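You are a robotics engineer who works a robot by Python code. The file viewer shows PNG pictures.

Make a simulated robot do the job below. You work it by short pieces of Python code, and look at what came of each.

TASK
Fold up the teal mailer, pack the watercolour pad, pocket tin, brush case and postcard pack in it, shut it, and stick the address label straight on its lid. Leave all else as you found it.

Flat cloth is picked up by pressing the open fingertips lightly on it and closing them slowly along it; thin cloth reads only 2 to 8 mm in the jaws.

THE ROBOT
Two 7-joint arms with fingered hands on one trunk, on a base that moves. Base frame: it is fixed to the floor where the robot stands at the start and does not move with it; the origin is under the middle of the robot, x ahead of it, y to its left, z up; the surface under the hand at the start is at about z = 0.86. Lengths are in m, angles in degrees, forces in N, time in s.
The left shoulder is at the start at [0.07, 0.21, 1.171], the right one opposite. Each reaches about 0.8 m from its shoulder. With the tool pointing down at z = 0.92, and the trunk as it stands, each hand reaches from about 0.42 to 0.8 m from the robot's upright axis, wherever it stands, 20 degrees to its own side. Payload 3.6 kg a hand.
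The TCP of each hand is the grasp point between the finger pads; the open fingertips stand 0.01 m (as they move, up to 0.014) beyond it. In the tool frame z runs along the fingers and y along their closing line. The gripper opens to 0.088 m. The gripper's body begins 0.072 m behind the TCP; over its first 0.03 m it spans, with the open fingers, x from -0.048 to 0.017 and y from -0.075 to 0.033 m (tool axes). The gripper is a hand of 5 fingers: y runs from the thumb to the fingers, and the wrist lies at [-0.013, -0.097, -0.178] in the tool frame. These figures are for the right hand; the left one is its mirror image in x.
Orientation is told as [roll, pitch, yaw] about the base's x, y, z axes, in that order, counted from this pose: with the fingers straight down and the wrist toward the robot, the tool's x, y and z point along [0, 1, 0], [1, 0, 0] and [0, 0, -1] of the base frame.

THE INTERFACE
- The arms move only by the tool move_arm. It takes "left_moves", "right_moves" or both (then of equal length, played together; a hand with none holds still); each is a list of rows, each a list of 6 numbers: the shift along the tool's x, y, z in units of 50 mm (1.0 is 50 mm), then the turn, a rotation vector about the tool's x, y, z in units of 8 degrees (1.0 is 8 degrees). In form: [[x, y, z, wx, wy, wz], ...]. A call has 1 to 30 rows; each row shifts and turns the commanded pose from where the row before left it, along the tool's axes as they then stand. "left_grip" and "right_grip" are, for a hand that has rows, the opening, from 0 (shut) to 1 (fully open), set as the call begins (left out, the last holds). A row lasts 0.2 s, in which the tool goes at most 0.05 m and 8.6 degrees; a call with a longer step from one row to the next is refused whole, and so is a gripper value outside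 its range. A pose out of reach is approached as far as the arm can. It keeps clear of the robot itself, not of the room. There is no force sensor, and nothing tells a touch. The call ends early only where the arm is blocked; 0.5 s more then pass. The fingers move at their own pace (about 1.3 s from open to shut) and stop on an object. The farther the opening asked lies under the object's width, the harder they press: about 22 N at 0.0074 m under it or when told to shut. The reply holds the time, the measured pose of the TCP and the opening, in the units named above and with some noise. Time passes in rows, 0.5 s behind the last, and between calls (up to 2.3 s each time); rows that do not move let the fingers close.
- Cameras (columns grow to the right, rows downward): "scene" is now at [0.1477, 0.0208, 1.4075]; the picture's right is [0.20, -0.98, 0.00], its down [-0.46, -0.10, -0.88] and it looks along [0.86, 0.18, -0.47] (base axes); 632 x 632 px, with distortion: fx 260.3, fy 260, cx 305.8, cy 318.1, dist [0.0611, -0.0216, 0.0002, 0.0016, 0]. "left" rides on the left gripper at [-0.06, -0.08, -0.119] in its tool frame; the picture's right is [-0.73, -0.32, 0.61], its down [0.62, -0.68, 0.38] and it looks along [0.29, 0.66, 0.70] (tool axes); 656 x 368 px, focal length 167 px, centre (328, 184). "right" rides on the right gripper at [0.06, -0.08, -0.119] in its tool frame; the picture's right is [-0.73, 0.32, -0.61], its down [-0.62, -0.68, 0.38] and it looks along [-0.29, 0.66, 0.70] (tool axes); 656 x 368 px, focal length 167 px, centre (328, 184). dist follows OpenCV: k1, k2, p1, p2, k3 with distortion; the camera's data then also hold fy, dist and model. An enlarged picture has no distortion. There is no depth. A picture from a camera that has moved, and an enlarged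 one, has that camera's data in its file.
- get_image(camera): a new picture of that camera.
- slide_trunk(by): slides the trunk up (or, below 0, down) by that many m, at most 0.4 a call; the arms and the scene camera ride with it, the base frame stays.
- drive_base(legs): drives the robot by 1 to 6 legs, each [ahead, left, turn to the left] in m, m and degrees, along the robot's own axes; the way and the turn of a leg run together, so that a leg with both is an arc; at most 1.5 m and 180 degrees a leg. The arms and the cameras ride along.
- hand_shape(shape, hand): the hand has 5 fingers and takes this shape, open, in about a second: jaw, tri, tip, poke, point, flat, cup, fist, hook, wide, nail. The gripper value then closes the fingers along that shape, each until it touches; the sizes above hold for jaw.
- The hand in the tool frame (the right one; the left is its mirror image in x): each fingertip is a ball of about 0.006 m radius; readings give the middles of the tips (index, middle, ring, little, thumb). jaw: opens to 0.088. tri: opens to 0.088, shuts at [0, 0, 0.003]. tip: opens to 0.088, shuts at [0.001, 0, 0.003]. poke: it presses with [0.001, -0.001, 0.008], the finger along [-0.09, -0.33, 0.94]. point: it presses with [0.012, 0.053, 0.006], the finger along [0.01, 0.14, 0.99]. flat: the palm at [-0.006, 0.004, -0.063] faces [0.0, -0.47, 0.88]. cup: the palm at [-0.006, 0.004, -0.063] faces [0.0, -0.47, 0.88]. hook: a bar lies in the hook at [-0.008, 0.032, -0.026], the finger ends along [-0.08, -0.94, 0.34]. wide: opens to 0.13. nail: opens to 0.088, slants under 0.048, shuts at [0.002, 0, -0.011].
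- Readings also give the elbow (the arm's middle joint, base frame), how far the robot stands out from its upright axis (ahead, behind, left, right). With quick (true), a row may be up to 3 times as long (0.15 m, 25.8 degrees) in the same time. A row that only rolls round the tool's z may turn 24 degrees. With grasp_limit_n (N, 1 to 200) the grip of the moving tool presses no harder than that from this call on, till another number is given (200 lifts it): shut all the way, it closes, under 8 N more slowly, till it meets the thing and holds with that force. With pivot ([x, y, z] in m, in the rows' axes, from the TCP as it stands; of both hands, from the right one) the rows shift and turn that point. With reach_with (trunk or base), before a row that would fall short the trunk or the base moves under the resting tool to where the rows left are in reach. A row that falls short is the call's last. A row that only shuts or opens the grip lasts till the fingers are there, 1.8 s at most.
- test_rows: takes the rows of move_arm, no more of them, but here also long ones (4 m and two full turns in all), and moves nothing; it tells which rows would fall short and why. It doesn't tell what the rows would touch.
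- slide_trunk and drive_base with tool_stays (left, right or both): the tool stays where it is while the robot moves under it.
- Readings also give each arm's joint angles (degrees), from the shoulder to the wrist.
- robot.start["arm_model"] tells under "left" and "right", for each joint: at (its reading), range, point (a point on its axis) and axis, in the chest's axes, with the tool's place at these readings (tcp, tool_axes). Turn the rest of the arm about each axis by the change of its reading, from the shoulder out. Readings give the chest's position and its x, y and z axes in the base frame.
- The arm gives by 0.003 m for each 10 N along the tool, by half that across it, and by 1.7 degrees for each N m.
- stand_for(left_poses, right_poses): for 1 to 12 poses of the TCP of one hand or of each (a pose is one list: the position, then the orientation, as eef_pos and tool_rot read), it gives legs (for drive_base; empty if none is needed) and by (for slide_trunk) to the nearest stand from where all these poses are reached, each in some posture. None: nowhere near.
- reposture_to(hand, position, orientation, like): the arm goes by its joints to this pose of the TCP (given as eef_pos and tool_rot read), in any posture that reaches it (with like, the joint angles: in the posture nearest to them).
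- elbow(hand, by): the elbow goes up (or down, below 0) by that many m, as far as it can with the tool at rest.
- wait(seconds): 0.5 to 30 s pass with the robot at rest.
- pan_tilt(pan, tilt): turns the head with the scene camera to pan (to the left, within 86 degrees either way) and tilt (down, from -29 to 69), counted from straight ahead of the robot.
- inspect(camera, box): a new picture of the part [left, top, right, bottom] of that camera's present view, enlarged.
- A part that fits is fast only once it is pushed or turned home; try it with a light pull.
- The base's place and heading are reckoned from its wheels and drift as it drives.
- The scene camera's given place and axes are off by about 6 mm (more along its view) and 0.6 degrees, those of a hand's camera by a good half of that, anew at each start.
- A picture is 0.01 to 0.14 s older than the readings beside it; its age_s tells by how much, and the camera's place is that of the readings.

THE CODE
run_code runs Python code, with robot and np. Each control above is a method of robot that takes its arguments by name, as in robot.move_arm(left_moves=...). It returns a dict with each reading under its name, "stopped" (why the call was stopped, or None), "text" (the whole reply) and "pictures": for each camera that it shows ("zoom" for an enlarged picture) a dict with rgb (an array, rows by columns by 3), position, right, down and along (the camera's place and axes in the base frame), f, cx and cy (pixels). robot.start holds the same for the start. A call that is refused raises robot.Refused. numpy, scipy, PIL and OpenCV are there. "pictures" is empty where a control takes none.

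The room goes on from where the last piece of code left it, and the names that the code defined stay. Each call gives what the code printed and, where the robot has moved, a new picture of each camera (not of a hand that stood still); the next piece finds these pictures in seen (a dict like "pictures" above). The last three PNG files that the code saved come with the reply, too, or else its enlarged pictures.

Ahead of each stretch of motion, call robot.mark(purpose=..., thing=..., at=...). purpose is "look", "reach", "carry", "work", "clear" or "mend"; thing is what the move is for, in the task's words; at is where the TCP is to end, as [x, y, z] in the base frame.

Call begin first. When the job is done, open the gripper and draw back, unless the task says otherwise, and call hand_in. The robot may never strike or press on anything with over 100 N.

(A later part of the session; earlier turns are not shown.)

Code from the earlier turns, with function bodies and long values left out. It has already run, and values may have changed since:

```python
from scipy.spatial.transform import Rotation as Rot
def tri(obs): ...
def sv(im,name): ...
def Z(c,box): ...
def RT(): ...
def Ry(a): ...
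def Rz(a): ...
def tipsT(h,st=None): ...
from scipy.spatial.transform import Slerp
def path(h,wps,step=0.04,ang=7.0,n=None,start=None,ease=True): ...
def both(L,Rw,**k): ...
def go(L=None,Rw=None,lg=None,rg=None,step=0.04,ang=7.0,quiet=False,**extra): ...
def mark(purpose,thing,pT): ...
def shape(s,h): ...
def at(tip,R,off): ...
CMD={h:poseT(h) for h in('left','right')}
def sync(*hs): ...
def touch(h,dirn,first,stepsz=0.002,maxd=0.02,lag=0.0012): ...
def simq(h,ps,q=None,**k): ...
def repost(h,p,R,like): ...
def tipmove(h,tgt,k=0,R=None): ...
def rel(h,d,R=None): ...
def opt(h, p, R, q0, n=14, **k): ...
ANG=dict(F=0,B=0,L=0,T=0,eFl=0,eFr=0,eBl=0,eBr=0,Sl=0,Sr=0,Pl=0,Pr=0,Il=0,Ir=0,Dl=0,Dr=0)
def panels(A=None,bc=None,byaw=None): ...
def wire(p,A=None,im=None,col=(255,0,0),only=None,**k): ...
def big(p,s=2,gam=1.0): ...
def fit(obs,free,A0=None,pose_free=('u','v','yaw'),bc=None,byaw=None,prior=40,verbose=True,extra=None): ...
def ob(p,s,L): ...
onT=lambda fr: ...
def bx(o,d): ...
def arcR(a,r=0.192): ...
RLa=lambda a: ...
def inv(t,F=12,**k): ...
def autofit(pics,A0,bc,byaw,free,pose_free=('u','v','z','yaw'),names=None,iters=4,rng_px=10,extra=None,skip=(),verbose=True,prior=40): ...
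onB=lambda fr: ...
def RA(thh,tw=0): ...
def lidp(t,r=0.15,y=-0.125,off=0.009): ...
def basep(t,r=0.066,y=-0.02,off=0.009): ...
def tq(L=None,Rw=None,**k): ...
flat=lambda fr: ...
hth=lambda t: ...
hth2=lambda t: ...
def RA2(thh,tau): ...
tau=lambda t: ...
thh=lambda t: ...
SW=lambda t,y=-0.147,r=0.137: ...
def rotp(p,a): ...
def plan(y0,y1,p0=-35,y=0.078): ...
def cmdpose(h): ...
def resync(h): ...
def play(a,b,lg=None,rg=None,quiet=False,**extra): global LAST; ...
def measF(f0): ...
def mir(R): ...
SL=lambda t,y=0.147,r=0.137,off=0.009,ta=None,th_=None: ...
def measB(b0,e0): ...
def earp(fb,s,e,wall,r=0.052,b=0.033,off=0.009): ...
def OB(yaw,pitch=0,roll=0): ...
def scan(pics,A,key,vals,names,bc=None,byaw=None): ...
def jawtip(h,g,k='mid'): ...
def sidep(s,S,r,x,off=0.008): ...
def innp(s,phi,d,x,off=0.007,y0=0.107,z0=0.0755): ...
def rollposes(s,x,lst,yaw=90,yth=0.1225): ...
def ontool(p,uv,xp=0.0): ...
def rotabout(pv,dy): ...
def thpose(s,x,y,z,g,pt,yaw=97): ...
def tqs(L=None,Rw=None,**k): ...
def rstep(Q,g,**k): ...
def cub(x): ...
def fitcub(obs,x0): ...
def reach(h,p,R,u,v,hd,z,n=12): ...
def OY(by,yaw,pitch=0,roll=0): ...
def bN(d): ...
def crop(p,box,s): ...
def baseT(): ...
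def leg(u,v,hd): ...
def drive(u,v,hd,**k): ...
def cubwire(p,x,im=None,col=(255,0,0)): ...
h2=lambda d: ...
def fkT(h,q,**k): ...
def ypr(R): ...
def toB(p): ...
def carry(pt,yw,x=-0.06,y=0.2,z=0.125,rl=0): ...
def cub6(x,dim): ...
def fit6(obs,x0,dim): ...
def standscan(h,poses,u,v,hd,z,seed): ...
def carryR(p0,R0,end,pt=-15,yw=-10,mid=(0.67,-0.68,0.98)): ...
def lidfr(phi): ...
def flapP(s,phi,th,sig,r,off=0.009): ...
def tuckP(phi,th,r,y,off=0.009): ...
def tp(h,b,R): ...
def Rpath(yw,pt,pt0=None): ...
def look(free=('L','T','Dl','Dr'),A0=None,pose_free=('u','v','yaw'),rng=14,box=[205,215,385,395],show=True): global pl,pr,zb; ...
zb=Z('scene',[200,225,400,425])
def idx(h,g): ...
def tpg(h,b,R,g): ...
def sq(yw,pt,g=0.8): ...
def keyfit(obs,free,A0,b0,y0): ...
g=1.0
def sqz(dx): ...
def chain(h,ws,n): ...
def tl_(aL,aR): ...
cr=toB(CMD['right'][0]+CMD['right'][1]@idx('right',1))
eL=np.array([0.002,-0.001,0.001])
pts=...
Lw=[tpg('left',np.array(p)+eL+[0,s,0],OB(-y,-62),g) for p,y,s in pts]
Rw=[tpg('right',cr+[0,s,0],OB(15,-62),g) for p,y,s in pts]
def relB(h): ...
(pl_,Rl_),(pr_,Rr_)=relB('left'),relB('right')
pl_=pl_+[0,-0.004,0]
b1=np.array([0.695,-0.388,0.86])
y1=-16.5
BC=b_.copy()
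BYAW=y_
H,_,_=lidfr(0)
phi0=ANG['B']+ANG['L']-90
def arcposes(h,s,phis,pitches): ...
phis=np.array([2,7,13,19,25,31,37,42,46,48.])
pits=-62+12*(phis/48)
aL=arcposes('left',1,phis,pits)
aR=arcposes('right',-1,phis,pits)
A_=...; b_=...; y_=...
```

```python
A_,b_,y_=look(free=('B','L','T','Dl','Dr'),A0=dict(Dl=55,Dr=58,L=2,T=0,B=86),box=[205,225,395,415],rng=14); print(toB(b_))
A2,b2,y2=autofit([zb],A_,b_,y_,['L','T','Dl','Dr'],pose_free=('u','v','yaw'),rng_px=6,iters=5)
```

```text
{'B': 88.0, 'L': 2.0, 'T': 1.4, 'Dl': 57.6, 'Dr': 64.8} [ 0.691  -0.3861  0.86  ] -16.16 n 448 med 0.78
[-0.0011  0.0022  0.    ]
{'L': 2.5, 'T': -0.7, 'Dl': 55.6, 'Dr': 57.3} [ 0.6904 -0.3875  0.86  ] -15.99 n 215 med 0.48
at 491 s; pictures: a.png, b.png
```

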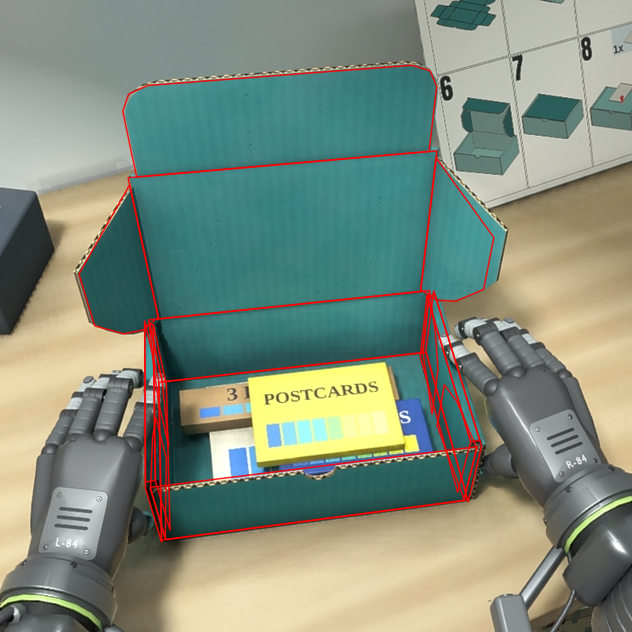

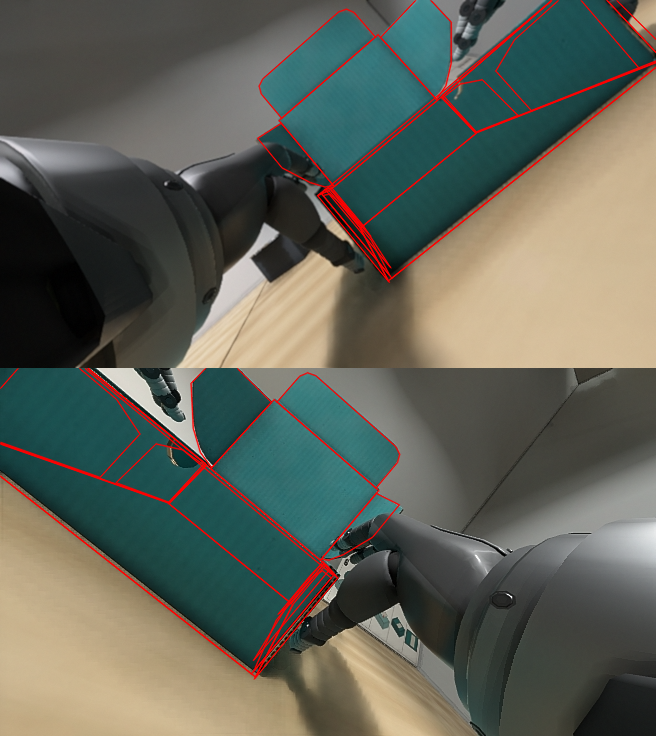

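```python
BC=np.array([0.6907,-0.3868,0.86]); BYAW=-16.1; ANG.update(B=86.5,L=2.5,T=0,Dl=56,Dr=57.5)
xL=0.072+0.075*np.cos(np.radians(86.5))+0.085*np.sin(np.radians(1.0)); print(xL)
def side(s,x,y,z,ro=68,yw=0): return (bx(BC,[x,s*y,z]),OB(s*yw,0,-s*ro))
def sidepath(s,h,ro=68,yw=0):
    p,R=CMD[h]; b=toB(p); Rs=OB(s*yw,0,-s*ro)
    sl=Slerp([0,1],Rot.from_matrix(np.array([R,Rs])))
    return [(bx(BC,b+[-0.005,s*0.035,0.015]),sl(0.1).as_matrix()),(bx(BC,[0.0,s*0.195,0.125]),sl(0.6).as_matrix()),side(s,xL-0.0145,0.18,0.168,ro,yw),side(s,xL-0.0145,0.15,0.162,ro,yw)+(0.02,)],[side(s,xL-0.0145,0.088,0.162,ro,yw),side(s,xL-0.007,0.068,0.162,ro,yw)]
for yw in (0,10):
    for ro in (60,68):
        a,b=sidepath(1,'left',ro,yw); ok1,r1=tqs(L=a+b); a,b=sidepath(-1,'right',ro,yw); ok2,r2=tqs(Rw=a+b)
        print(yw,ro,ok1,ok2,'' if ok1 else r1['text'][28:130],'' if ok2 else r2['text'][29:130])
```

```text
0.07806209501228335
0 60 True True  
0 68 True True  
10 60 True True  
10 68 True True
at 491 s; pictures: scene
```

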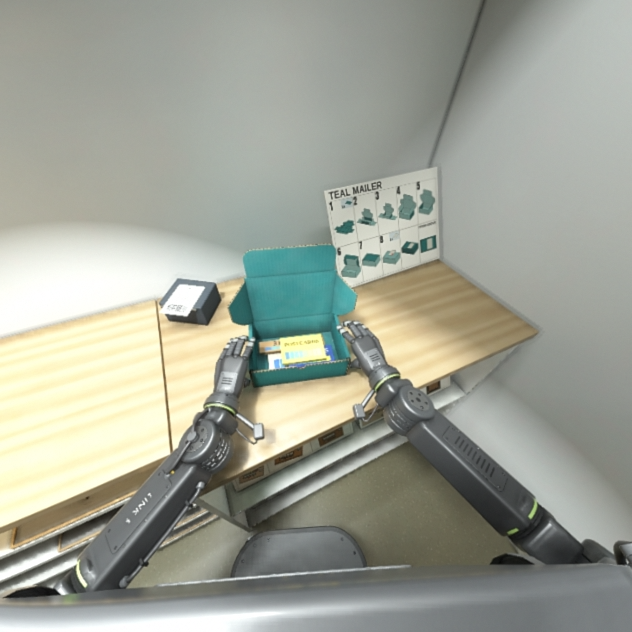

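```python
La,Lb=sidepath(1,'left'); Ra,Rb_=sidepath(-1,'right')
aL,aR=both(La,Ra,step=0.03,ang=7)
for p,R in aR[::2]: print(toB(p).round(3),'idx',toB(p+R@[0.005,0.026,0.003]).round(3),'th',toB(p+R@[0,-0.026,0.002]).round(3),'lit',toB(p+R@[-0.04,0.028,-0.01]).round(3),'wr',toB(p+R@[-0.013,-0.097,-0.178]).round(2))
if tl_(aL,aR):
    mark('mend','teal mailer',La[-1][0])
    play(aL[:2],aR[:2],quiet=True)
    play(aL[2:],aR[2:],lg=0.31,rg=0.455)
    A_,b_,y_=look(free=('L','T','Dl','Dr'),box=[195,215,405,425],rng=10); print(toB(b_))
    for h in('left','right'): print(np.array([toB(t) for t in tipsT(h)]).round(4))
```

```text
[-0.027 -0.129  0.068] idx [-0.009 -0.12   0.086] th [-0.042 -0.133  0.047] lit [-0.005 -0.166  0.094] wr [-0.21 -0.2   0.11]
[-0.024 -0.16   0.087] idx [-0.004 -0.153  0.104] th [-0.042 -0.161  0.069] lit [ 0.003 -0.199  0.103] wr [-0.2  -0.25  0.15]
[-0.013 -0.176  0.104] idx [ 0.009 -0.17   0.118] th [-0.034 -0.175  0.089] lit [ 0.017 -0.215  0.109] wr [-0.17 -0.28  0.17]
[-0.002 -0.192  0.121] idx [ 0.021 -0.187  0.133] th [-0.026 -0.189  0.11 ] lit [ 0.03  -0.229  0.114] wr [-0.14 -0.32  0.19]
[ 0.022 -0.19   0.14 ] idx [ 0.047 -0.186  0.148] th [-0.003 -0.187  0.132] lit [ 0.054 -0.223  0.121] wr [-0.1  -0.33  0.21]
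[ 0.05  -0.183  0.159] idx [ 0.076 -0.179  0.164] th [ 0.024 -0.181  0.156] lit [ 0.08  -0.211  0.13 ] wr [-0.06 -0.35  0.22]
[ 0.064 -0.16   0.164] idx [ 0.09  -0.155  0.167] th [ 0.038 -0.158  0.163] lit [ 0.092 -0.184  0.131] wr [-0.03 -0.33  0.22]
NOTE ["left joints allow a turn about the tool's z of: [120.0, -70.0]", "right joints allow a turn about the tool's z of: [90.0, -280.0]"]
NOTE ["left joints allow a turn about the tool's z of: [90.0, -120.0]", "right joints allow a turn about the tool's z of: [110.0, -60.0]"]
left p [ 0.7952 -0.2583  1.0209] err mm [ 1.8  2.  -1.1] rot [ 0.1 -0.1 -0.1] w 0.04 q [86, 59, -114, 100, 72, 9, 86] elb [0.61 0.16 1.21]
right p [ 0.71   -0.5484  1.023 ] err mm [-0.2  0.2  1. ] rot [-0.3 -0.2  0.1] w 0.0398 q [62, 54, -76, 82, 150, -29, -7] elb [ 0.28 -0.68  1.15]
{'L': 4.8, 'T': -1.4, 'Dl': 51.9, 'Dr': 54.9} [ 0.691  -0.3865  0.86  ] -16.0 n 642 med 1.57
[0.0002 0.0004 0.    ]
[[0.0906 0.1479 0.1646]
 [0.0907 0.153  0.1512]
 [0.0916 0.1612 0.1395]
 [0.094  0.1758 0.1309]
 [0.0389 0.149  0.1596]]
[[ 0.0896 -0.1446  0.1665]
 [ 0.0894 -0.1504  0.1538]
 [ 0.0908 -0.1586  0.1414]
 [ 0.092  -0.1725  0.134 ]
 [ 0.0364 -0.1469  0.1611]]
at 496 s; pictures: scene, right, left, a.png, b.png
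```

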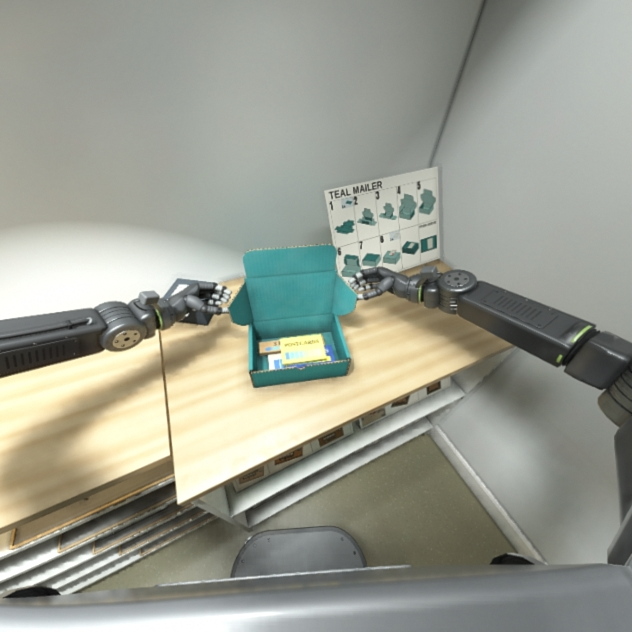

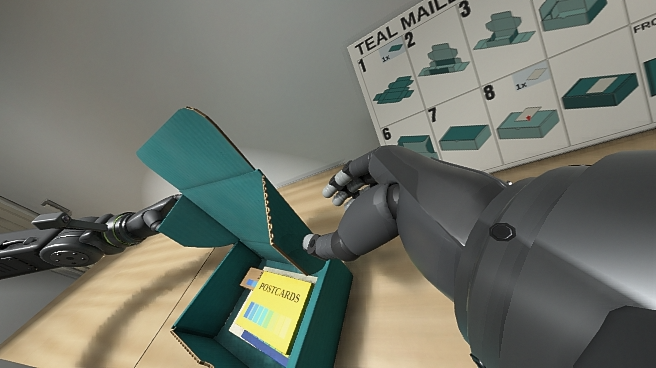

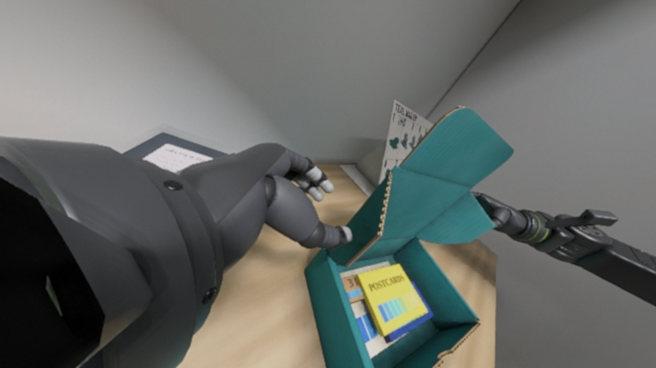

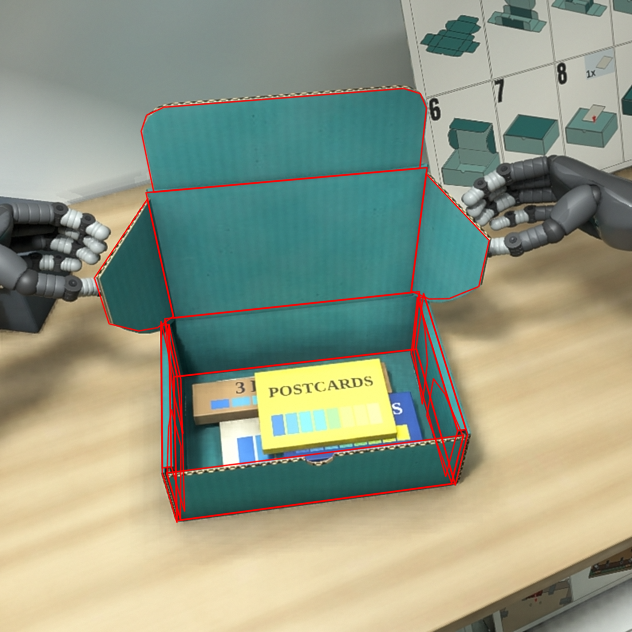

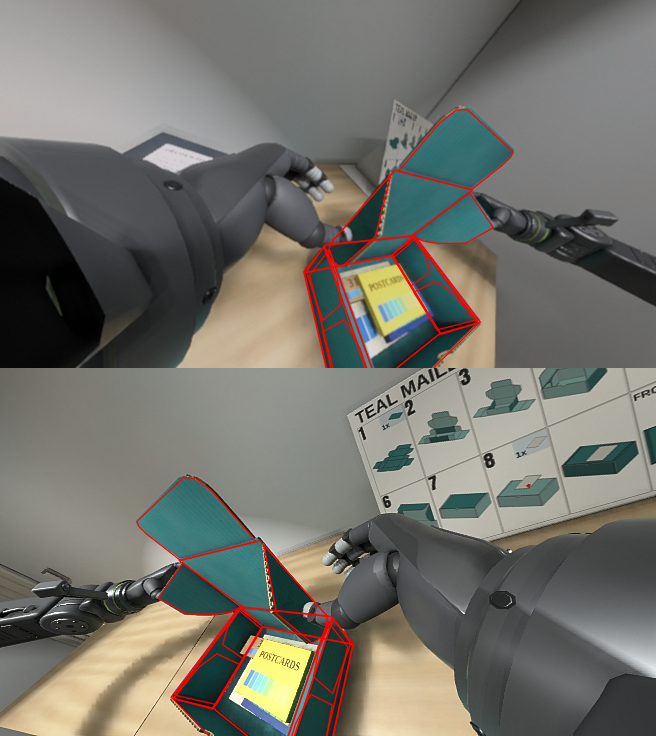

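```python
xL=0.077
mark('work','teal mailer',bx(BC,[0.07,0.068,0.162]))
dL=np.array([-0.001,-0.001,0.001]); dR=np.array([0,-0.001,-0.001])
def sd(s,x,y,z=0.162):
    e=dL if s>0 else dR; return side(s,x+e[0],y+s*e[1],z+e[2])
go(L=[sd(1,xL-0.016,0.09)],Rw=[sd(-1,xL-0.016,0.09)],step=0.011)
A_,b_,y_=look(free=('L','T','Dl','Dr'),A0=dict(Dl=120,Dr=120),box=[195,215,405,425],rng=10); print(toB(b_))
for h in('left','right'): print(np.array([Rz(-y_)@(t-b_) for t in tipsT(h)]).round(4))
```

```text
NOTE ["left joints allow a turn about the tool's z of: [100.0, -130.0]", "right joints allow a turn about the tool's z of: [110.0, -70.0]"]
left p [ 0.7728 -0.3181  1.021 ] err mm [-0.3 -0.2 -2. ] rot [ 0.1 -0.1 -0.2] w 0.0407 q [51, 51, -68, 102, 59, -13, 83] elb [0.59 0.13 1.11]
right p [ 0.7228 -0.4919  1.0224] err mm [-1.3 -0.8  1.4] rot [-0.3 -0.2  0.2] w 0.0399 q [61, 51, -76, 88, 138, -20, 5] elb [ 0.3  -0.67  1.14]
{'L': 4.0, 'T': 1.8, 'Dl': 119.4, 'Dr': 117.5} [ 0.6911 -0.387   0.86  ] -16.13 n 614 med 0.93
[ 0.0004 -0.      0.    ]
[[0.0851 0.0842 0.1647]
 [0.0852 0.0894 0.1513]
 [0.0862 0.0976 0.1396]
 [0.0885 0.1122 0.131 ]
 [0.032  0.0872 0.159 ]]
[[ 0.0858 -0.0867  0.1659]
 [ 0.0856 -0.0925  0.1532]
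 [ 0.087  -0.1007  0.1408]
 [ 0.0882 -0.1146  0.1334]
 [ 0.0337 -0.0894  0.1605]]
at 498 s; pictures: scene, right, left, a.png, b.png
```

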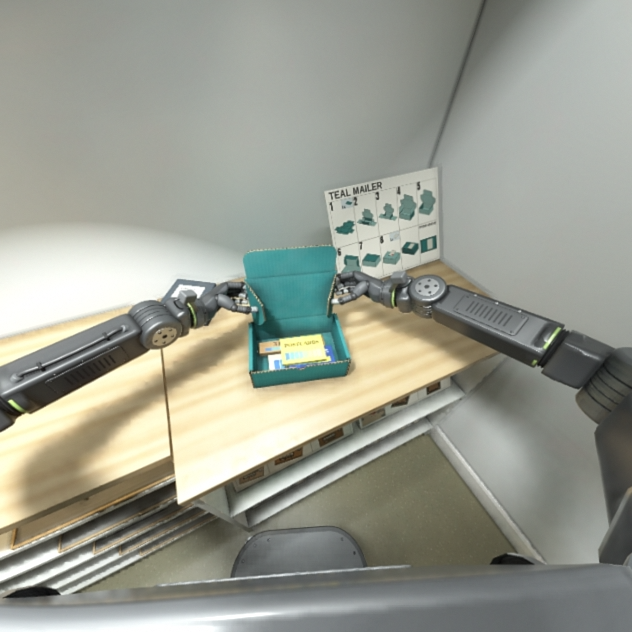

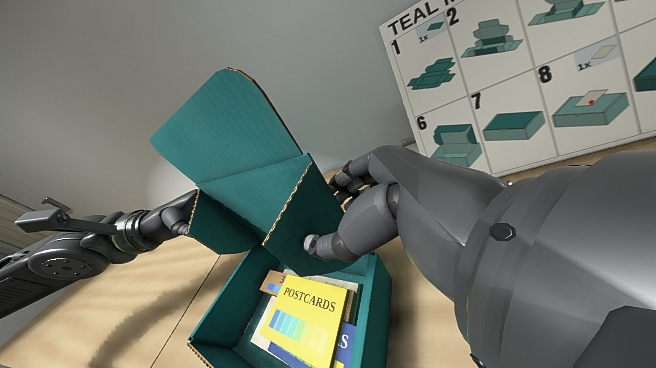

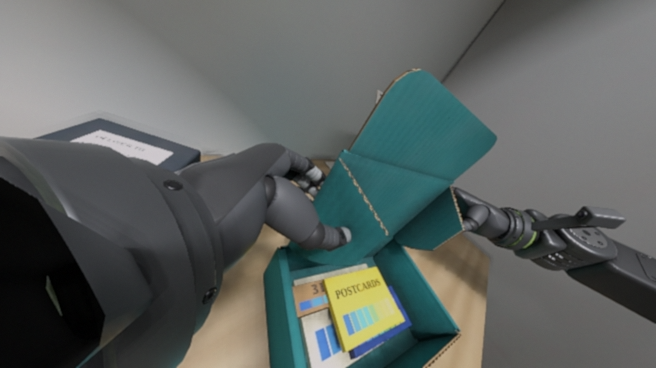

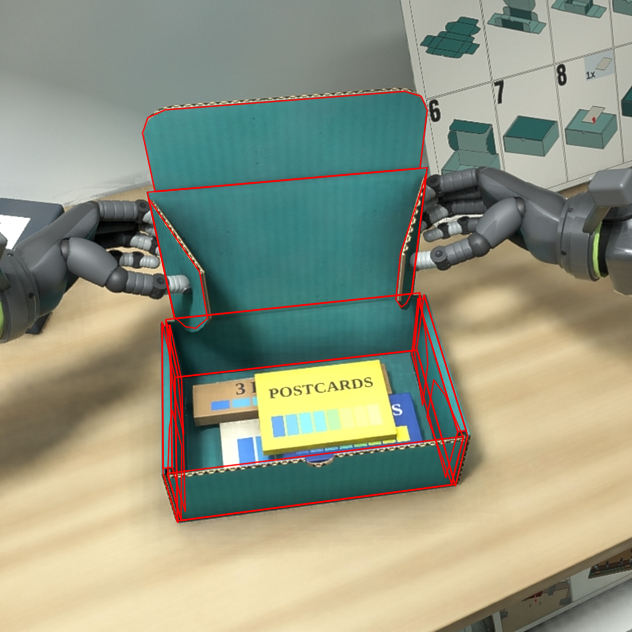

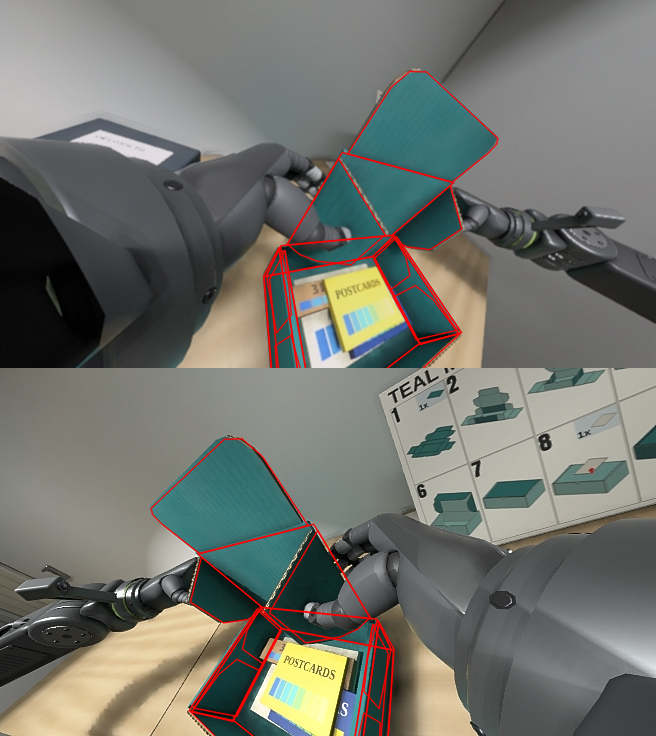

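```python
dL=np.array([0.0005,0.0005,0.002]); dR=np.array([0.0005,0.0,-0.001])
aL=[sd(1,0.064,0.082),sd(1,0.067,0.074),sd(1,0.068,0.068)]; aR=[sd(-1,0.064,0.082),sd(-1,0.067,0.074),sd(-1,0.068,0.068)]
play(aL,aR,lg=0.021/0.13,rg=0.021/0.088)
A_,b_,y_=look(free=('L','T','Dl','Dr'),A0=dict(Dl=158,Dr=158),box=[215,230,375,390],rng=6,show=False); print(toB(b_))
for h in('left','right'): print(np.array([Rz(-y_)@(t-b_) for t in tipsT(h)]).round(4))
zl=Z('left',[260,110,480,270]); zr=Z('right',[170,110,390,280])
sv(wire(zb,A_,bc=b_,byaw=y_),'a.png'); sv(np.vstack([wire(zl,A_,bc=b_,byaw=y_,only=('L','Dl','Dr')),wire(zr,A_,bc=b_,byaw=y_,only=('L','Dl','Dr'))]),'b.png')
```

```text
NOTE ["left joints allow a turn about the tool's z of: [100.0, -130.0]", "right joints allow a turn about the tool's z of: [110.0, -70.0]"]
left p [ 0.7755 -0.3403  1.0236] err mm [-0.  -0.3 -0.4] rot [ 0.1 -0.1 -0.1] w 0.0161 q [51, 47, -66, 100, 56, -16, 85] elb [0.6  0.12 1.1 ]
right p [ 0.7368 -0.4715  1.0214] err mm [-0.9 -0.4  0.4] rot [-0.3 -0.2  0.1] w 0.016 q [63, 48, -79, 87, 136, -18, 8] elb [ 0.32 -0.67  1.14]
{'L': 4.3, 'T': 0.6, 'Dl': 162.3, 'Dr': 168.1} [ 0.6903 -0.3878  0.86  ] -15.57 n 524 med 0.87
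[-0.0001 -0.0011  0.    ]
[[0.0803 0.0636 0.1672]
 [0.0803 0.0694 0.1546]
 [0.0825 0.0775 0.142 ]
 [0.0794 0.0914 0.1337]
 [0.0572 0.0679 0.1636]]
[[ 0.0799 -0.0633  0.1653]
 [ 0.0802 -0.0691  0.1519]
 [ 0.0795 -0.0773  0.1406]
 [ 0.0779 -0.0908  0.132 ]
 [ 0.0544 -0.0667  0.1609]]
at 500 s; pictures: scene, right, left, a.png, b.png
```

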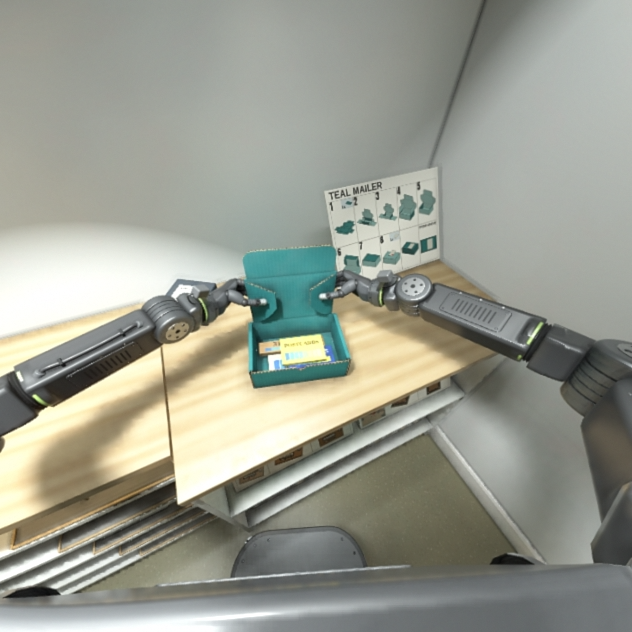

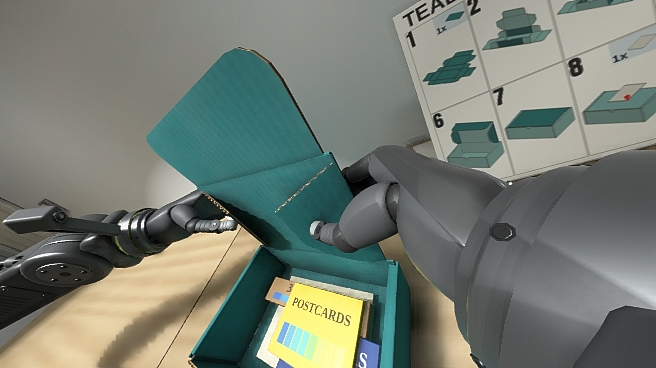

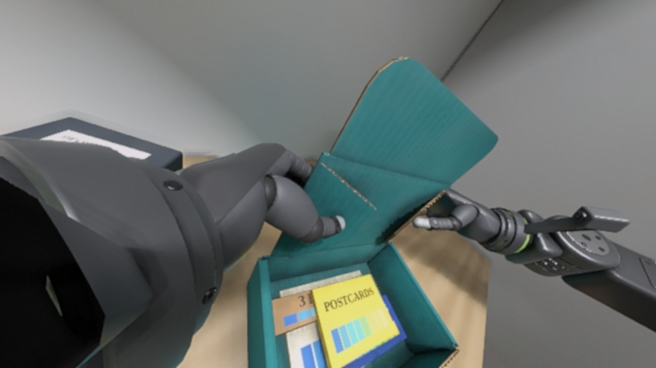

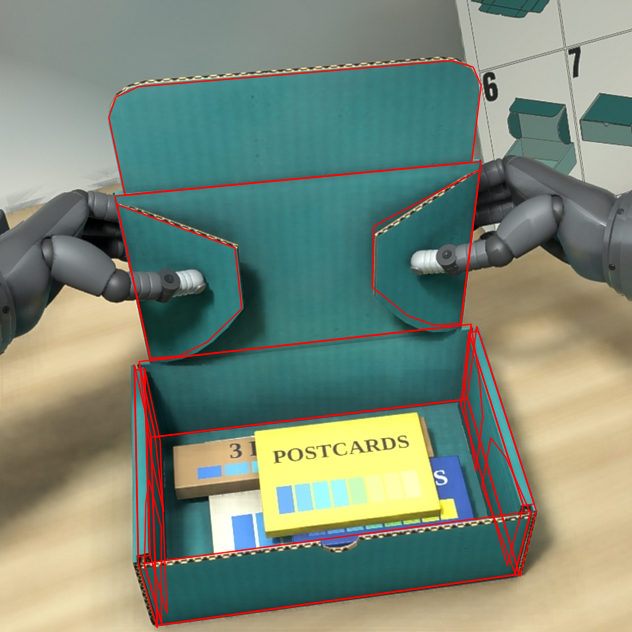

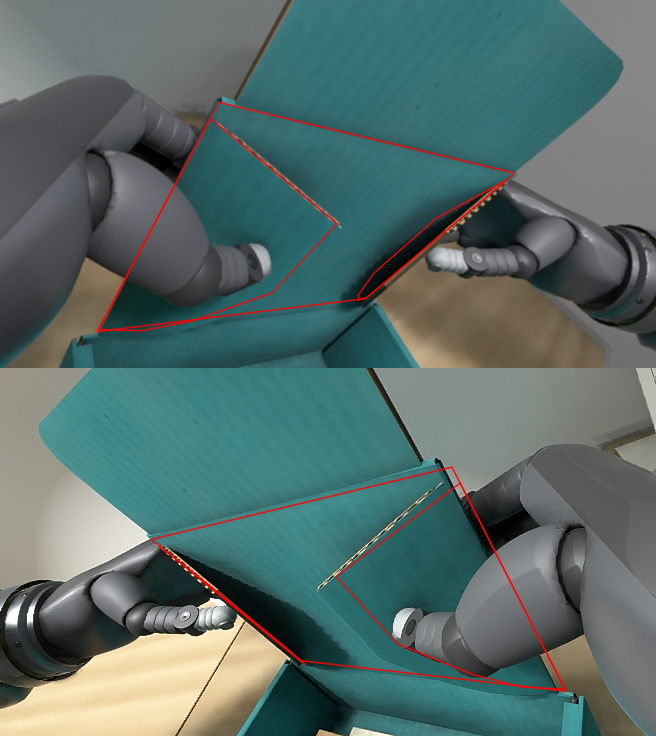

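```python
mark('clear','teal mailer',bx(BC,[0.062,0.13,0.162]))
ys=[(0.067,0.070),(0.063,0.078),(0.061,0.092),(0.061,0.108),(0.061,0.122),(0.061,0.130)]
play([sd(1,x,y) for x,y in ys],[sd(-1,x,y) for x,y in ys],lg=0.32,rg=0.47)
A_,b_,y_=look(free=('L','T','Dl','Dr'),A0=dict(Dl=90,Dr=90),box=[215,230,375,390],rng=10); print(toB(b_))
A2,b2,y2=autofit([zb],A_,b_,y_,['L','T','Dl','Dr'],pose_free=('u','v','yaw'),rng_px=6,iters=5)
```

```text
NOTE ["left joints allow a turn about the tool's z of: [0.0, 0.0]", "right joints allow a turn about the tool's z of: [110.0, -60.0]"]
left p [ 0.7871 -0.2776  1.0233] err mm [ 1.1  0.9 -0.7] rot [ 0.1 -0.1 -0.1] w 0.0426 q [63, 58, -84, 102, 88, -4, 60] elb [0.6  0.16 1.16]
right p [ 0.7138 -0.5277  1.0198] err mm [ 0.   1.  -1.2] rot [-0.3 -0.2  0.1] w 0.0417 q [57, 53, -70, 85, 140, -27, 1] elb [ 0.28 -0.68  1.13]
{'L': 3.9, 'T': 0.8, 'Dl': 87.5, 'Dr': 85.4} [ 0.6901 -0.3852  0.86  ] -15.87 n 609 med 1.5
[-0.001   0.0014  0.    ]
{'L': 5.2, 'T': -3.7, 'Dl': 88.5, 'Dr': 85.7} [ 0.69   -0.3854  0.86  ] -15.72 n 161 med 0.15
at 502 s; pictures: scene, right, left, a.png, b.png
```

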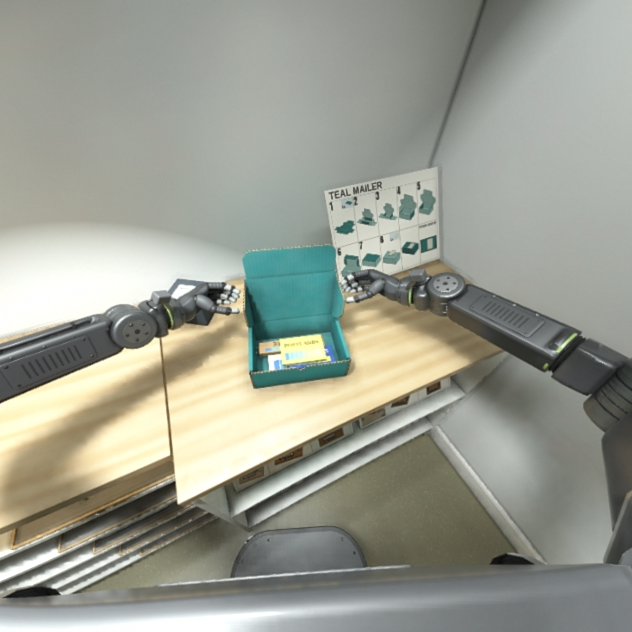

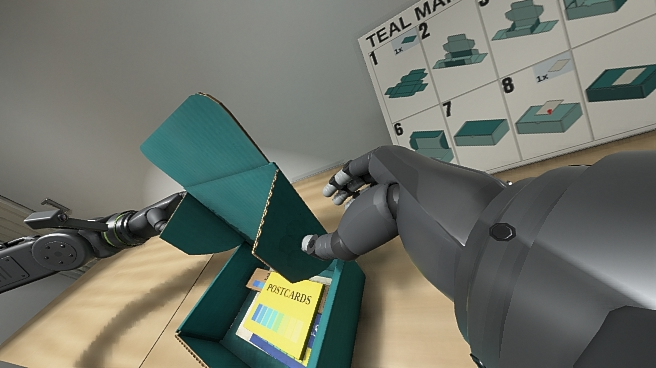

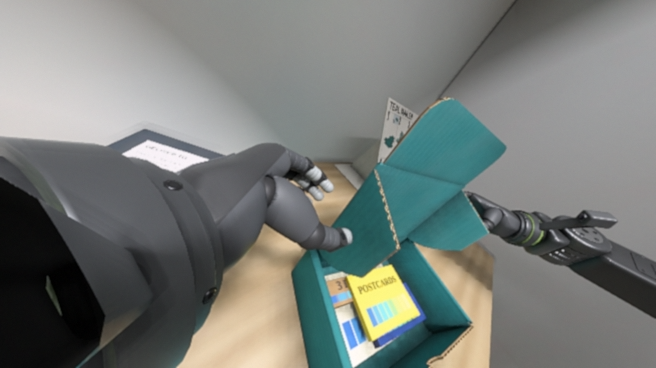

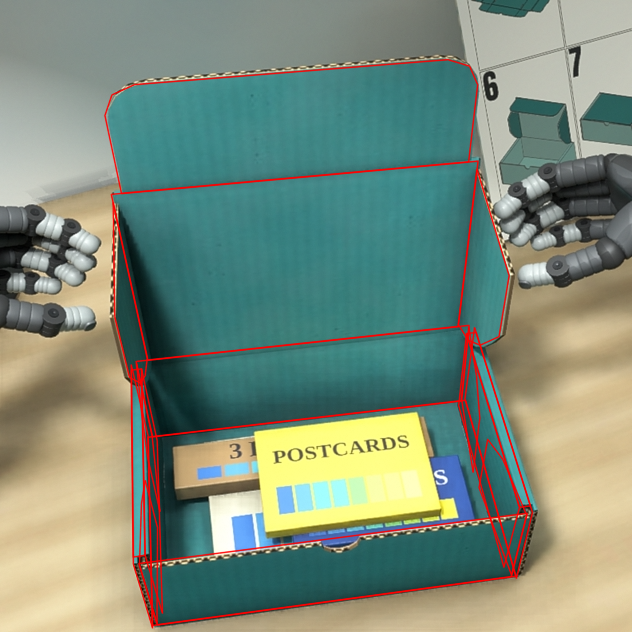

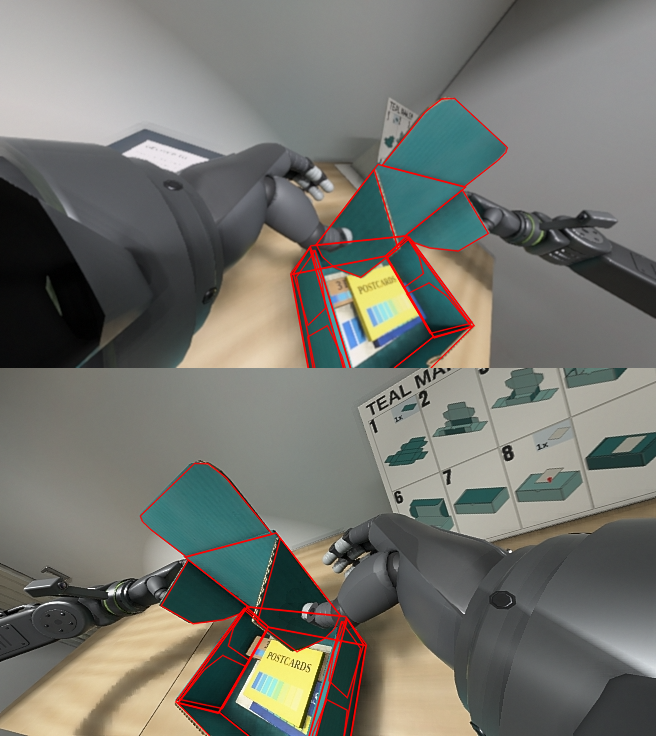

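```python
zl=Z('left',[270,150,450,300]); zr=Z('right',[210,150,400,310]); zs1=Z('scene',[230,270,290,330]); zs2=Z('scene',[305,262,365,322])
sv(np.vstack([big(zl,1.6,0.7),big(zr,1.6,0.7)]),'a.png'); sv(np.hstack([big(zs1,1,0.8),big(zs2,1,0.8)]),'b.png')
```

```text
at 502 s; pictures: a.png, b.png
```

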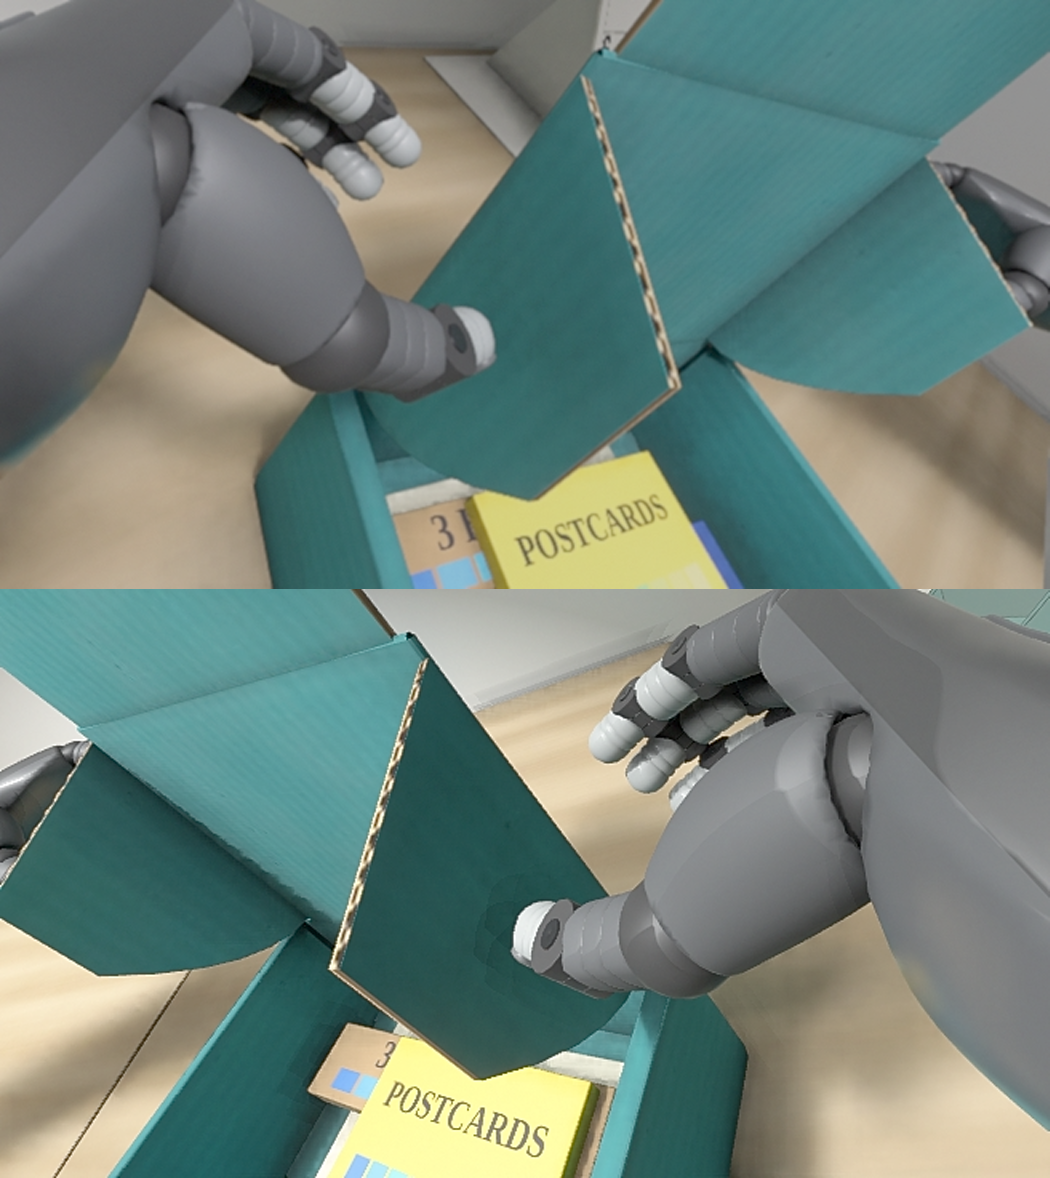

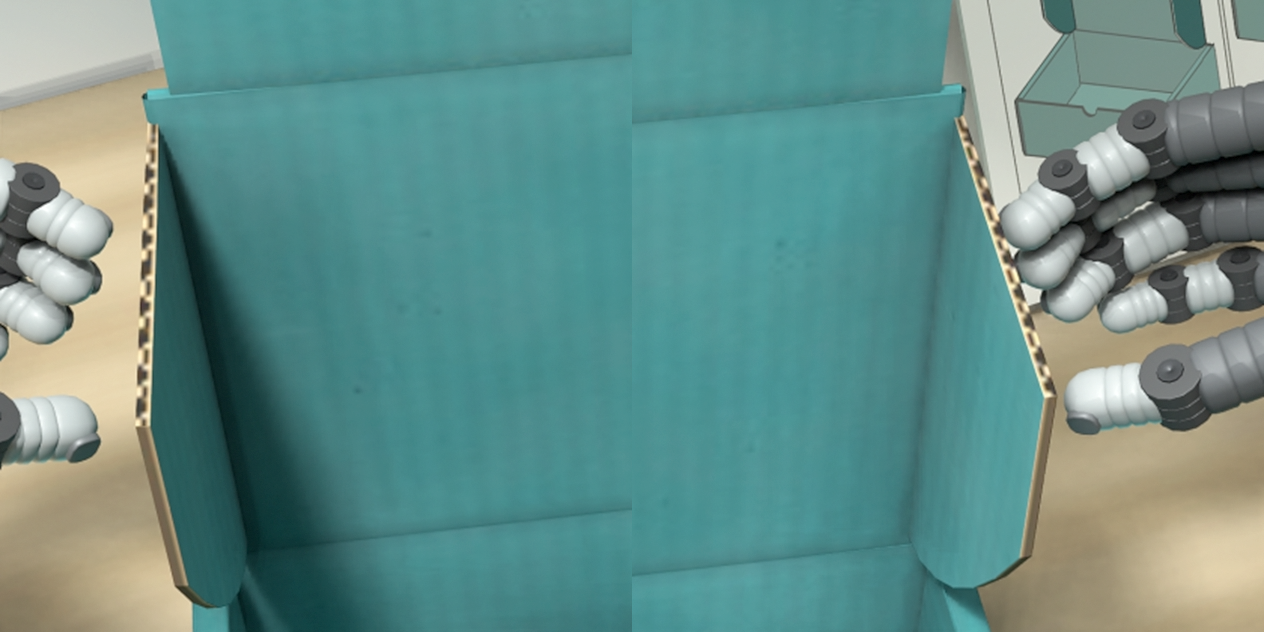

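```python
BC=np.array([0.6903,-0.3862,0.86]); BYAW=-15.9; ANG.update(L=4,T=0)
for nm,(pa,pb,pts) in {'R':(zr,zs2,[((425,71),(330,118)),((335,379),(417,397)),((480,490),(395,556))]),'L':(zl,zs1,[((586,77),(152,125)),((674,386),(142,428)),((535,499),(180,585))])}.items():
    Q=[]
    for a,b in pts:
        X,e=tri([(pa,np.array(a)/1.6),(pb,np.array(b,float))]); Q.append(toB(RT().T@X)); print(nm,Q[-1].round(4),e)
    print(' angle',np.degrees(np.arctan2(Q[0][0]-Q[1][0],abs(Q[1][1])-abs(Q[0][1]))).round(1))
```

```text
R [ 0.0729 -0.1029  0.2096] [0.0005, 0.0005]
R [ 0.0091 -0.1082  0.1871] [0.0008, 0.0008]
R [ 0.0085 -0.1087  0.1393] [0.0009, 0.0009]
 angle 85.3
L [0.074  0.1023 0.2079] [0.0004, 0.0004]
L [0.0096 0.1077 0.1848] [0.0006, 0.0006]
L [0.0089 0.1076 0.1373] [0.0006, 0.0006]
 angle 85.2
at 502 s; pictures: none, as the robot has not moved
```

```python
ANG.update(Dl=85,Dr=85)
def lidP(phi,sig,y,off=0.008):
    H,d,n=lidfr(phi); return H+sig*d-off*n+[0,y,0]
YT=0.04
def pin(phi,th,pt,r=0.053,y=YT): R=OB(0,pt); return (bx(BC,tuckP(phi,th,r,y,0))-R@[0,0,0.003],R)
def push(phi,th,pt,g,r=0.05,y=YT): R=OB(0,pt); return (bx(BC,tuckP(phi,th,r,y,0.008))-R@[0,0.006+0.044*g,0.003],R)
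def lft(phi,sig,y,yw=-75,pt=-30,off=0.009): return tpg('left',lidP(phi,sig,y,off),OB(yw,pt),0)
def Rplan(p0):
    ap=[(bx(BC,[0.04,-0.15,0.24]),OB(0,p0*0.5,45)),(bx(BC,[0.06,-0.06,0.315]),OB(0,p0,12)),(pin(0,0,p0)[0]+[0,0,0.04],OB(0,p0)),pin(0,0,p0)]
    f1=[pin(6,20,min(p0,-35)),pin(12,45,-55),pin(18,75,-70)]
    f2=[push(25,100,-65,0.35),push(40,106,-60,0.35),push(60,106,-55,0.35,0.045),push(70,103,-55,0.35,0.035)]
    return ap,f1,f2
for p0 in (-20,-30,-40):
    ap,f1,f2=Rplan(p0); ok,r=tqs(Rw=ap+f1+f2); print(p0,ok,'' if ok else r['text'][28:330].split('\n')[0])
Lap=[(bx(BC,[0.10,0.15,0.15]),OB(-35,-15,-35)),lft(0,0.05,0.085,off=0.025),lft(0,0.05,0.075,off=0.016)]
Lf=[lft(18,0.05,0.07),lft(40,0.05,0.06),lft(70,0.05,0.06)]
tq(L=Lap+Lf)
u0,v0,h0=baseT()
for z in (1.235,1.33):
    print(z,[reach('right',*pin(0,0,p0),u0,v0,h0,z) for p0 in(-20,-30)],reach('right',*pin(18,75,-70),u0,v0,h0,z),reach('right',*push(70,103,-55,0.35,0.035),u0,v0,h0,z),reach('left',*lft(0,0.05,0.075,off=0.016),u0,v0,h0,z))
```

```text
-20 False  row 17, 18, 19, 20, 21, 22, 23, 24 (row 17: joint 3, 6 at its end (1 is at the shoulder); short by 0.004 m and 2.0 degrees; another posture of the arm reaches the last pose; with reach_with the robot looks for a place from which the rows are in reach)
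-30 False  row 17, 18, 19, 20, 21, 22, 23, 24 (row 17: joint 3, 6 at its end (1 is at the shoulder); short by 0.007 m and 3.0 degrees; another posture of the arm reaches the last pose; with reach_with the robot looks for a place from which the rows are in reach)
-40 True 
  T 17 every row is in reach
1.235 [(14.93, [111, 16, -110, 99, 48, -66, 94]), (17.2, [119, 11, -123, 104, -142, 64, -67])] (21.42, [-1, -2, -39, 116, 99, 32, -114]) (16.9, [-20, -6, -33, 113, -92, -23, 74]) (40.07, [61, 37, -68, 73, -55, 41, 113])
1.33 [(14.95, [99, 15, -113, 98, 34, -66, 101]), (11.22, [28, -7, -33, 101, -22, -70, 29])] (22.21, [-5, -1, -37, 101, -113, -32, 102]) (32.65, [-3, 11, -53, 93, 84, 48, -78]) (44.66, [66, 31, -94, 58, -16, 36, 79])
at 502 s; pictures: scene
```

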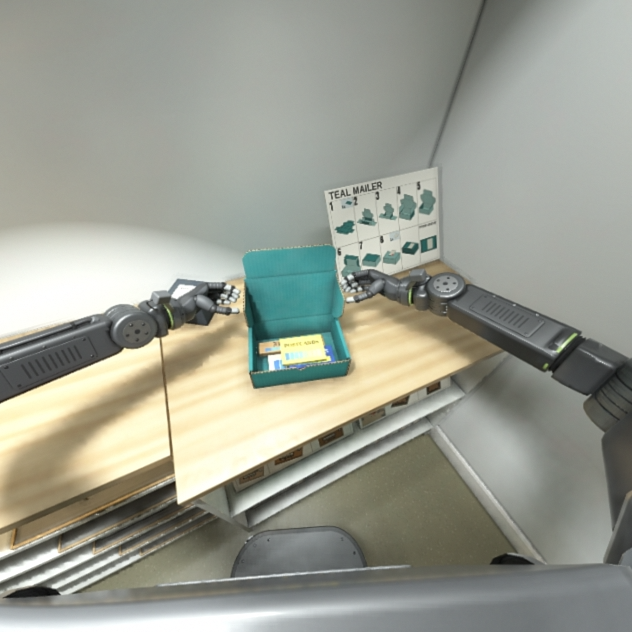

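```python
def Rplan(p0,pa=-42):
    ap=[(bx(BC,[0.04,-0.15,0.23]),OB(0,pa*0.5,45)),(bx(BC,[0.055,-0.07,0.315]),OB(0,pa,12)),(pin(0,0,p0)[0]+[0,0,0.04],OB(0,pa)),pin(0,0,p0)]
    f1=[pin(6,20,-45),pin(12,45,-58),pin(18,75,-70)]
    f2=[push(25,100,-65,0.35),push(40,106,-60,0.35),push(60,106,-55,0.35,0.045),push(70,103,-55,0.35,0.035)]
    return ap,f1,f2
for p0 in (-25,-30,-35,-40):
    ap,f1,f2=Rplan(p0); ok,r=tqs(Rw=ap+f1+f2); print(p0,ok,'' if ok else r['text'][28:130].split('\n')[0])
ap,f1,f2=Rplan(-35)
for p,R in path('right',ap,step=0.035): print(toB(p).round(3),'idx',toB(p+R@[0.005,0.026,0.003]).round(3),'th',toB(p+R@[0,-0.026,0.002]).round(3),'lit',toB(p+R@[-0.04,0.028,-0.01]).round(3))
for p,R in path('left',Lap,step=0.02): print(toB(p).round(3),'idx',toB(p+R@[-0.005,0.006,0.003]).round(3),'th',toB(p+R@[0,-0.007,0.002]).round(3),'thb',toB(p+R@[-0.015,-0.035,-0.06]).round(3),'mcp',toB(p+R@[-0.02,0.03,-0.065]).round(3))
```

```text
-25 False  row 20, 21, 22, 23, 24, 25, 26, 27 (row 20: joint 3, 6 at its end (1 is at the shoulder); short by 0.
-30 False  row 19, 20, 21, 22, 23, 24, 25 (row 19: joint 3, 6 at its end (1 is at the shoulder); short by 0.023 
-35 True 
-40 True 
[ 0.059 -0.133  0.168] idx [ 0.085 -0.128  0.173] th [ 0.033 -0.131  0.167] lit [ 0.088 -0.159  0.137]
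[ 0.055 -0.137  0.183] idx [ 0.08  -0.132  0.189] th [ 0.029 -0.135  0.179] lit [ 0.085 -0.166  0.157]
[ 0.05  -0.141  0.198] idx [ 0.075 -0.136  0.206] th [ 0.025 -0.139  0.192] lit [ 0.082 -0.173  0.177]
[ 0.045 -0.145  0.213] idx [ 0.07  -0.14   0.222] th [ 0.021 -0.143  0.205] lit [ 0.078 -0.179  0.197]
[ 0.041 -0.149  0.228] idx [ 0.065 -0.144  0.238] th [ 0.017 -0.148  0.218] lit [ 0.074 -0.185  0.217]
[ 0.042 -0.138  0.243] idx [ 0.066 -0.133  0.254] th [ 0.019 -0.136  0.231] lit [ 0.075 -0.176  0.237]
[ 0.045 -0.124  0.257] idx [ 0.068 -0.119  0.27 ] th [ 0.023 -0.123  0.244] lit [ 0.075 -0.164  0.257]
[ 0.047 -0.111  0.272] idx [ 0.07  -0.106  0.285] th [ 0.026 -0.109  0.257] lit [ 0.076 -0.151  0.277]
[ 0.05  -0.097  0.286] idx [ 0.072 -0.092  0.301] th [ 0.03  -0.096  0.27 ] lit [ 0.076 -0.138  0.297]
[ 0.053 -0.083  0.301] idx [ 0.074 -0.078  0.316] th [ 0.033 -0.082  0.283] lit [ 0.075 -0.125  0.316]
[ 0.055 -0.069  0.315] idx [ 0.076 -0.063  0.331] th [ 0.037 -0.068  0.296] lit [ 0.075 -0.11   0.335]
[ 0.061 -0.036  0.313] idx [ 0.082 -0.03   0.329] th [ 0.043 -0.035  0.294] lit [ 0.079 -0.077  0.335]
[ 0.067 -0.003  0.312] idx [0.088 0.002 0.327] th [ 0.049 -0.003  0.293] lit [ 0.083 -0.044  0.335]
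[0.073 0.03  0.31 ] idx [0.094 0.035 0.325] th [0.055 0.03  0.291] lit [ 0.088 -0.01   0.335]
[0.075 0.04  0.286] idx [0.097 0.045 0.3  ] th [0.056 0.04  0.268] lit [0.091 0.    0.311]
[0.075 0.04  0.269] idx [0.098 0.045 0.282] th [0.055 0.04  0.253] lit [0.092 0.    0.294]
[0.065 0.131 0.163] idx [0.071 0.126 0.167] th [0.058 0.13  0.162] thb [0.031 0.181 0.2  ] mcp [0.096 0.181 0.209]
[0.071 0.134 0.161] idx [0.076 0.129 0.164] th [0.064 0.133 0.159] thb [0.038 0.184 0.199] mcp [0.102 0.179 0.212]
[0.076 0.137 0.159] idx [0.081 0.131 0.162] th [0.069 0.137 0.157] thb [0.045 0.187 0.199] mcp [0.107 0.176 0.214]
[0.082 0.14  0.157] idx [0.085 0.133 0.16 ] th [0.075 0.14  0.154] thb [0.051 0.189 0.198] mcp [0.112 0.172 0.217]
[0.087 0.143 0.155] idx [0.09  0.136 0.158] th [0.08  0.144 0.152] thb [0.058 0.192 0.198] mcp [0.116 0.169 0.218]
[0.093 0.146 0.153] idx [0.095 0.138 0.155] th [0.086 0.148 0.15 ] thb [0.064 0.194 0.197] mcp [0.119 0.165 0.22 ]
[0.098 0.149 0.151] idx [0.1   0.141 0.153] th [0.092 0.151 0.147] thb [0.071 0.195 0.197] mcp [0.121 0.161 0.22 ]
[0.1   0.144 0.147] idx [0.101 0.136 0.149] th [0.095 0.147 0.144] thb [0.072 0.191 0.193] mcp [0.119 0.153 0.219]
[0.101 0.135 0.144] idx [0.101 0.127 0.145] th [0.096 0.139 0.139] thb [0.072 0.183 0.187] mcp [0.113 0.142 0.217]
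[0.102 0.127 0.14 ] idx [0.101 0.118 0.141] th [0.098 0.13  0.135] thb [0.072 0.176 0.181] mcp [0.107 0.131 0.214]
[0.103 0.118 0.136] idx [0.101 0.11  0.137] th [0.099 0.122 0.131] thb [0.072 0.168 0.175] mcp [0.101 0.12  0.21 ]
[0.103 0.109 0.132] idx [0.101 0.101 0.133] th [0.101 0.113 0.127] thb [0.073 0.161 0.17 ] mcp [0.095 0.111 0.205]
[0.104 0.1   0.128] idx [0.101 0.092 0.128] th [0.102 0.105 0.122] thb [0.074 0.153 0.164] mcp [0.089 0.101 0.2  ]
[0.102 0.09  0.124] idx [0.099 0.082 0.125] th [0.101 0.095 0.119] thb [0.072 0.144 0.159] mcp [0.081 0.091 0.196]
[0.096 0.083 0.124] idx [0.093 0.075 0.125] th [0.094 0.088 0.119] thb [0.066 0.137 0.159] mcp [0.075 0.084 0.196]
at 502 s; pictures: scene
```

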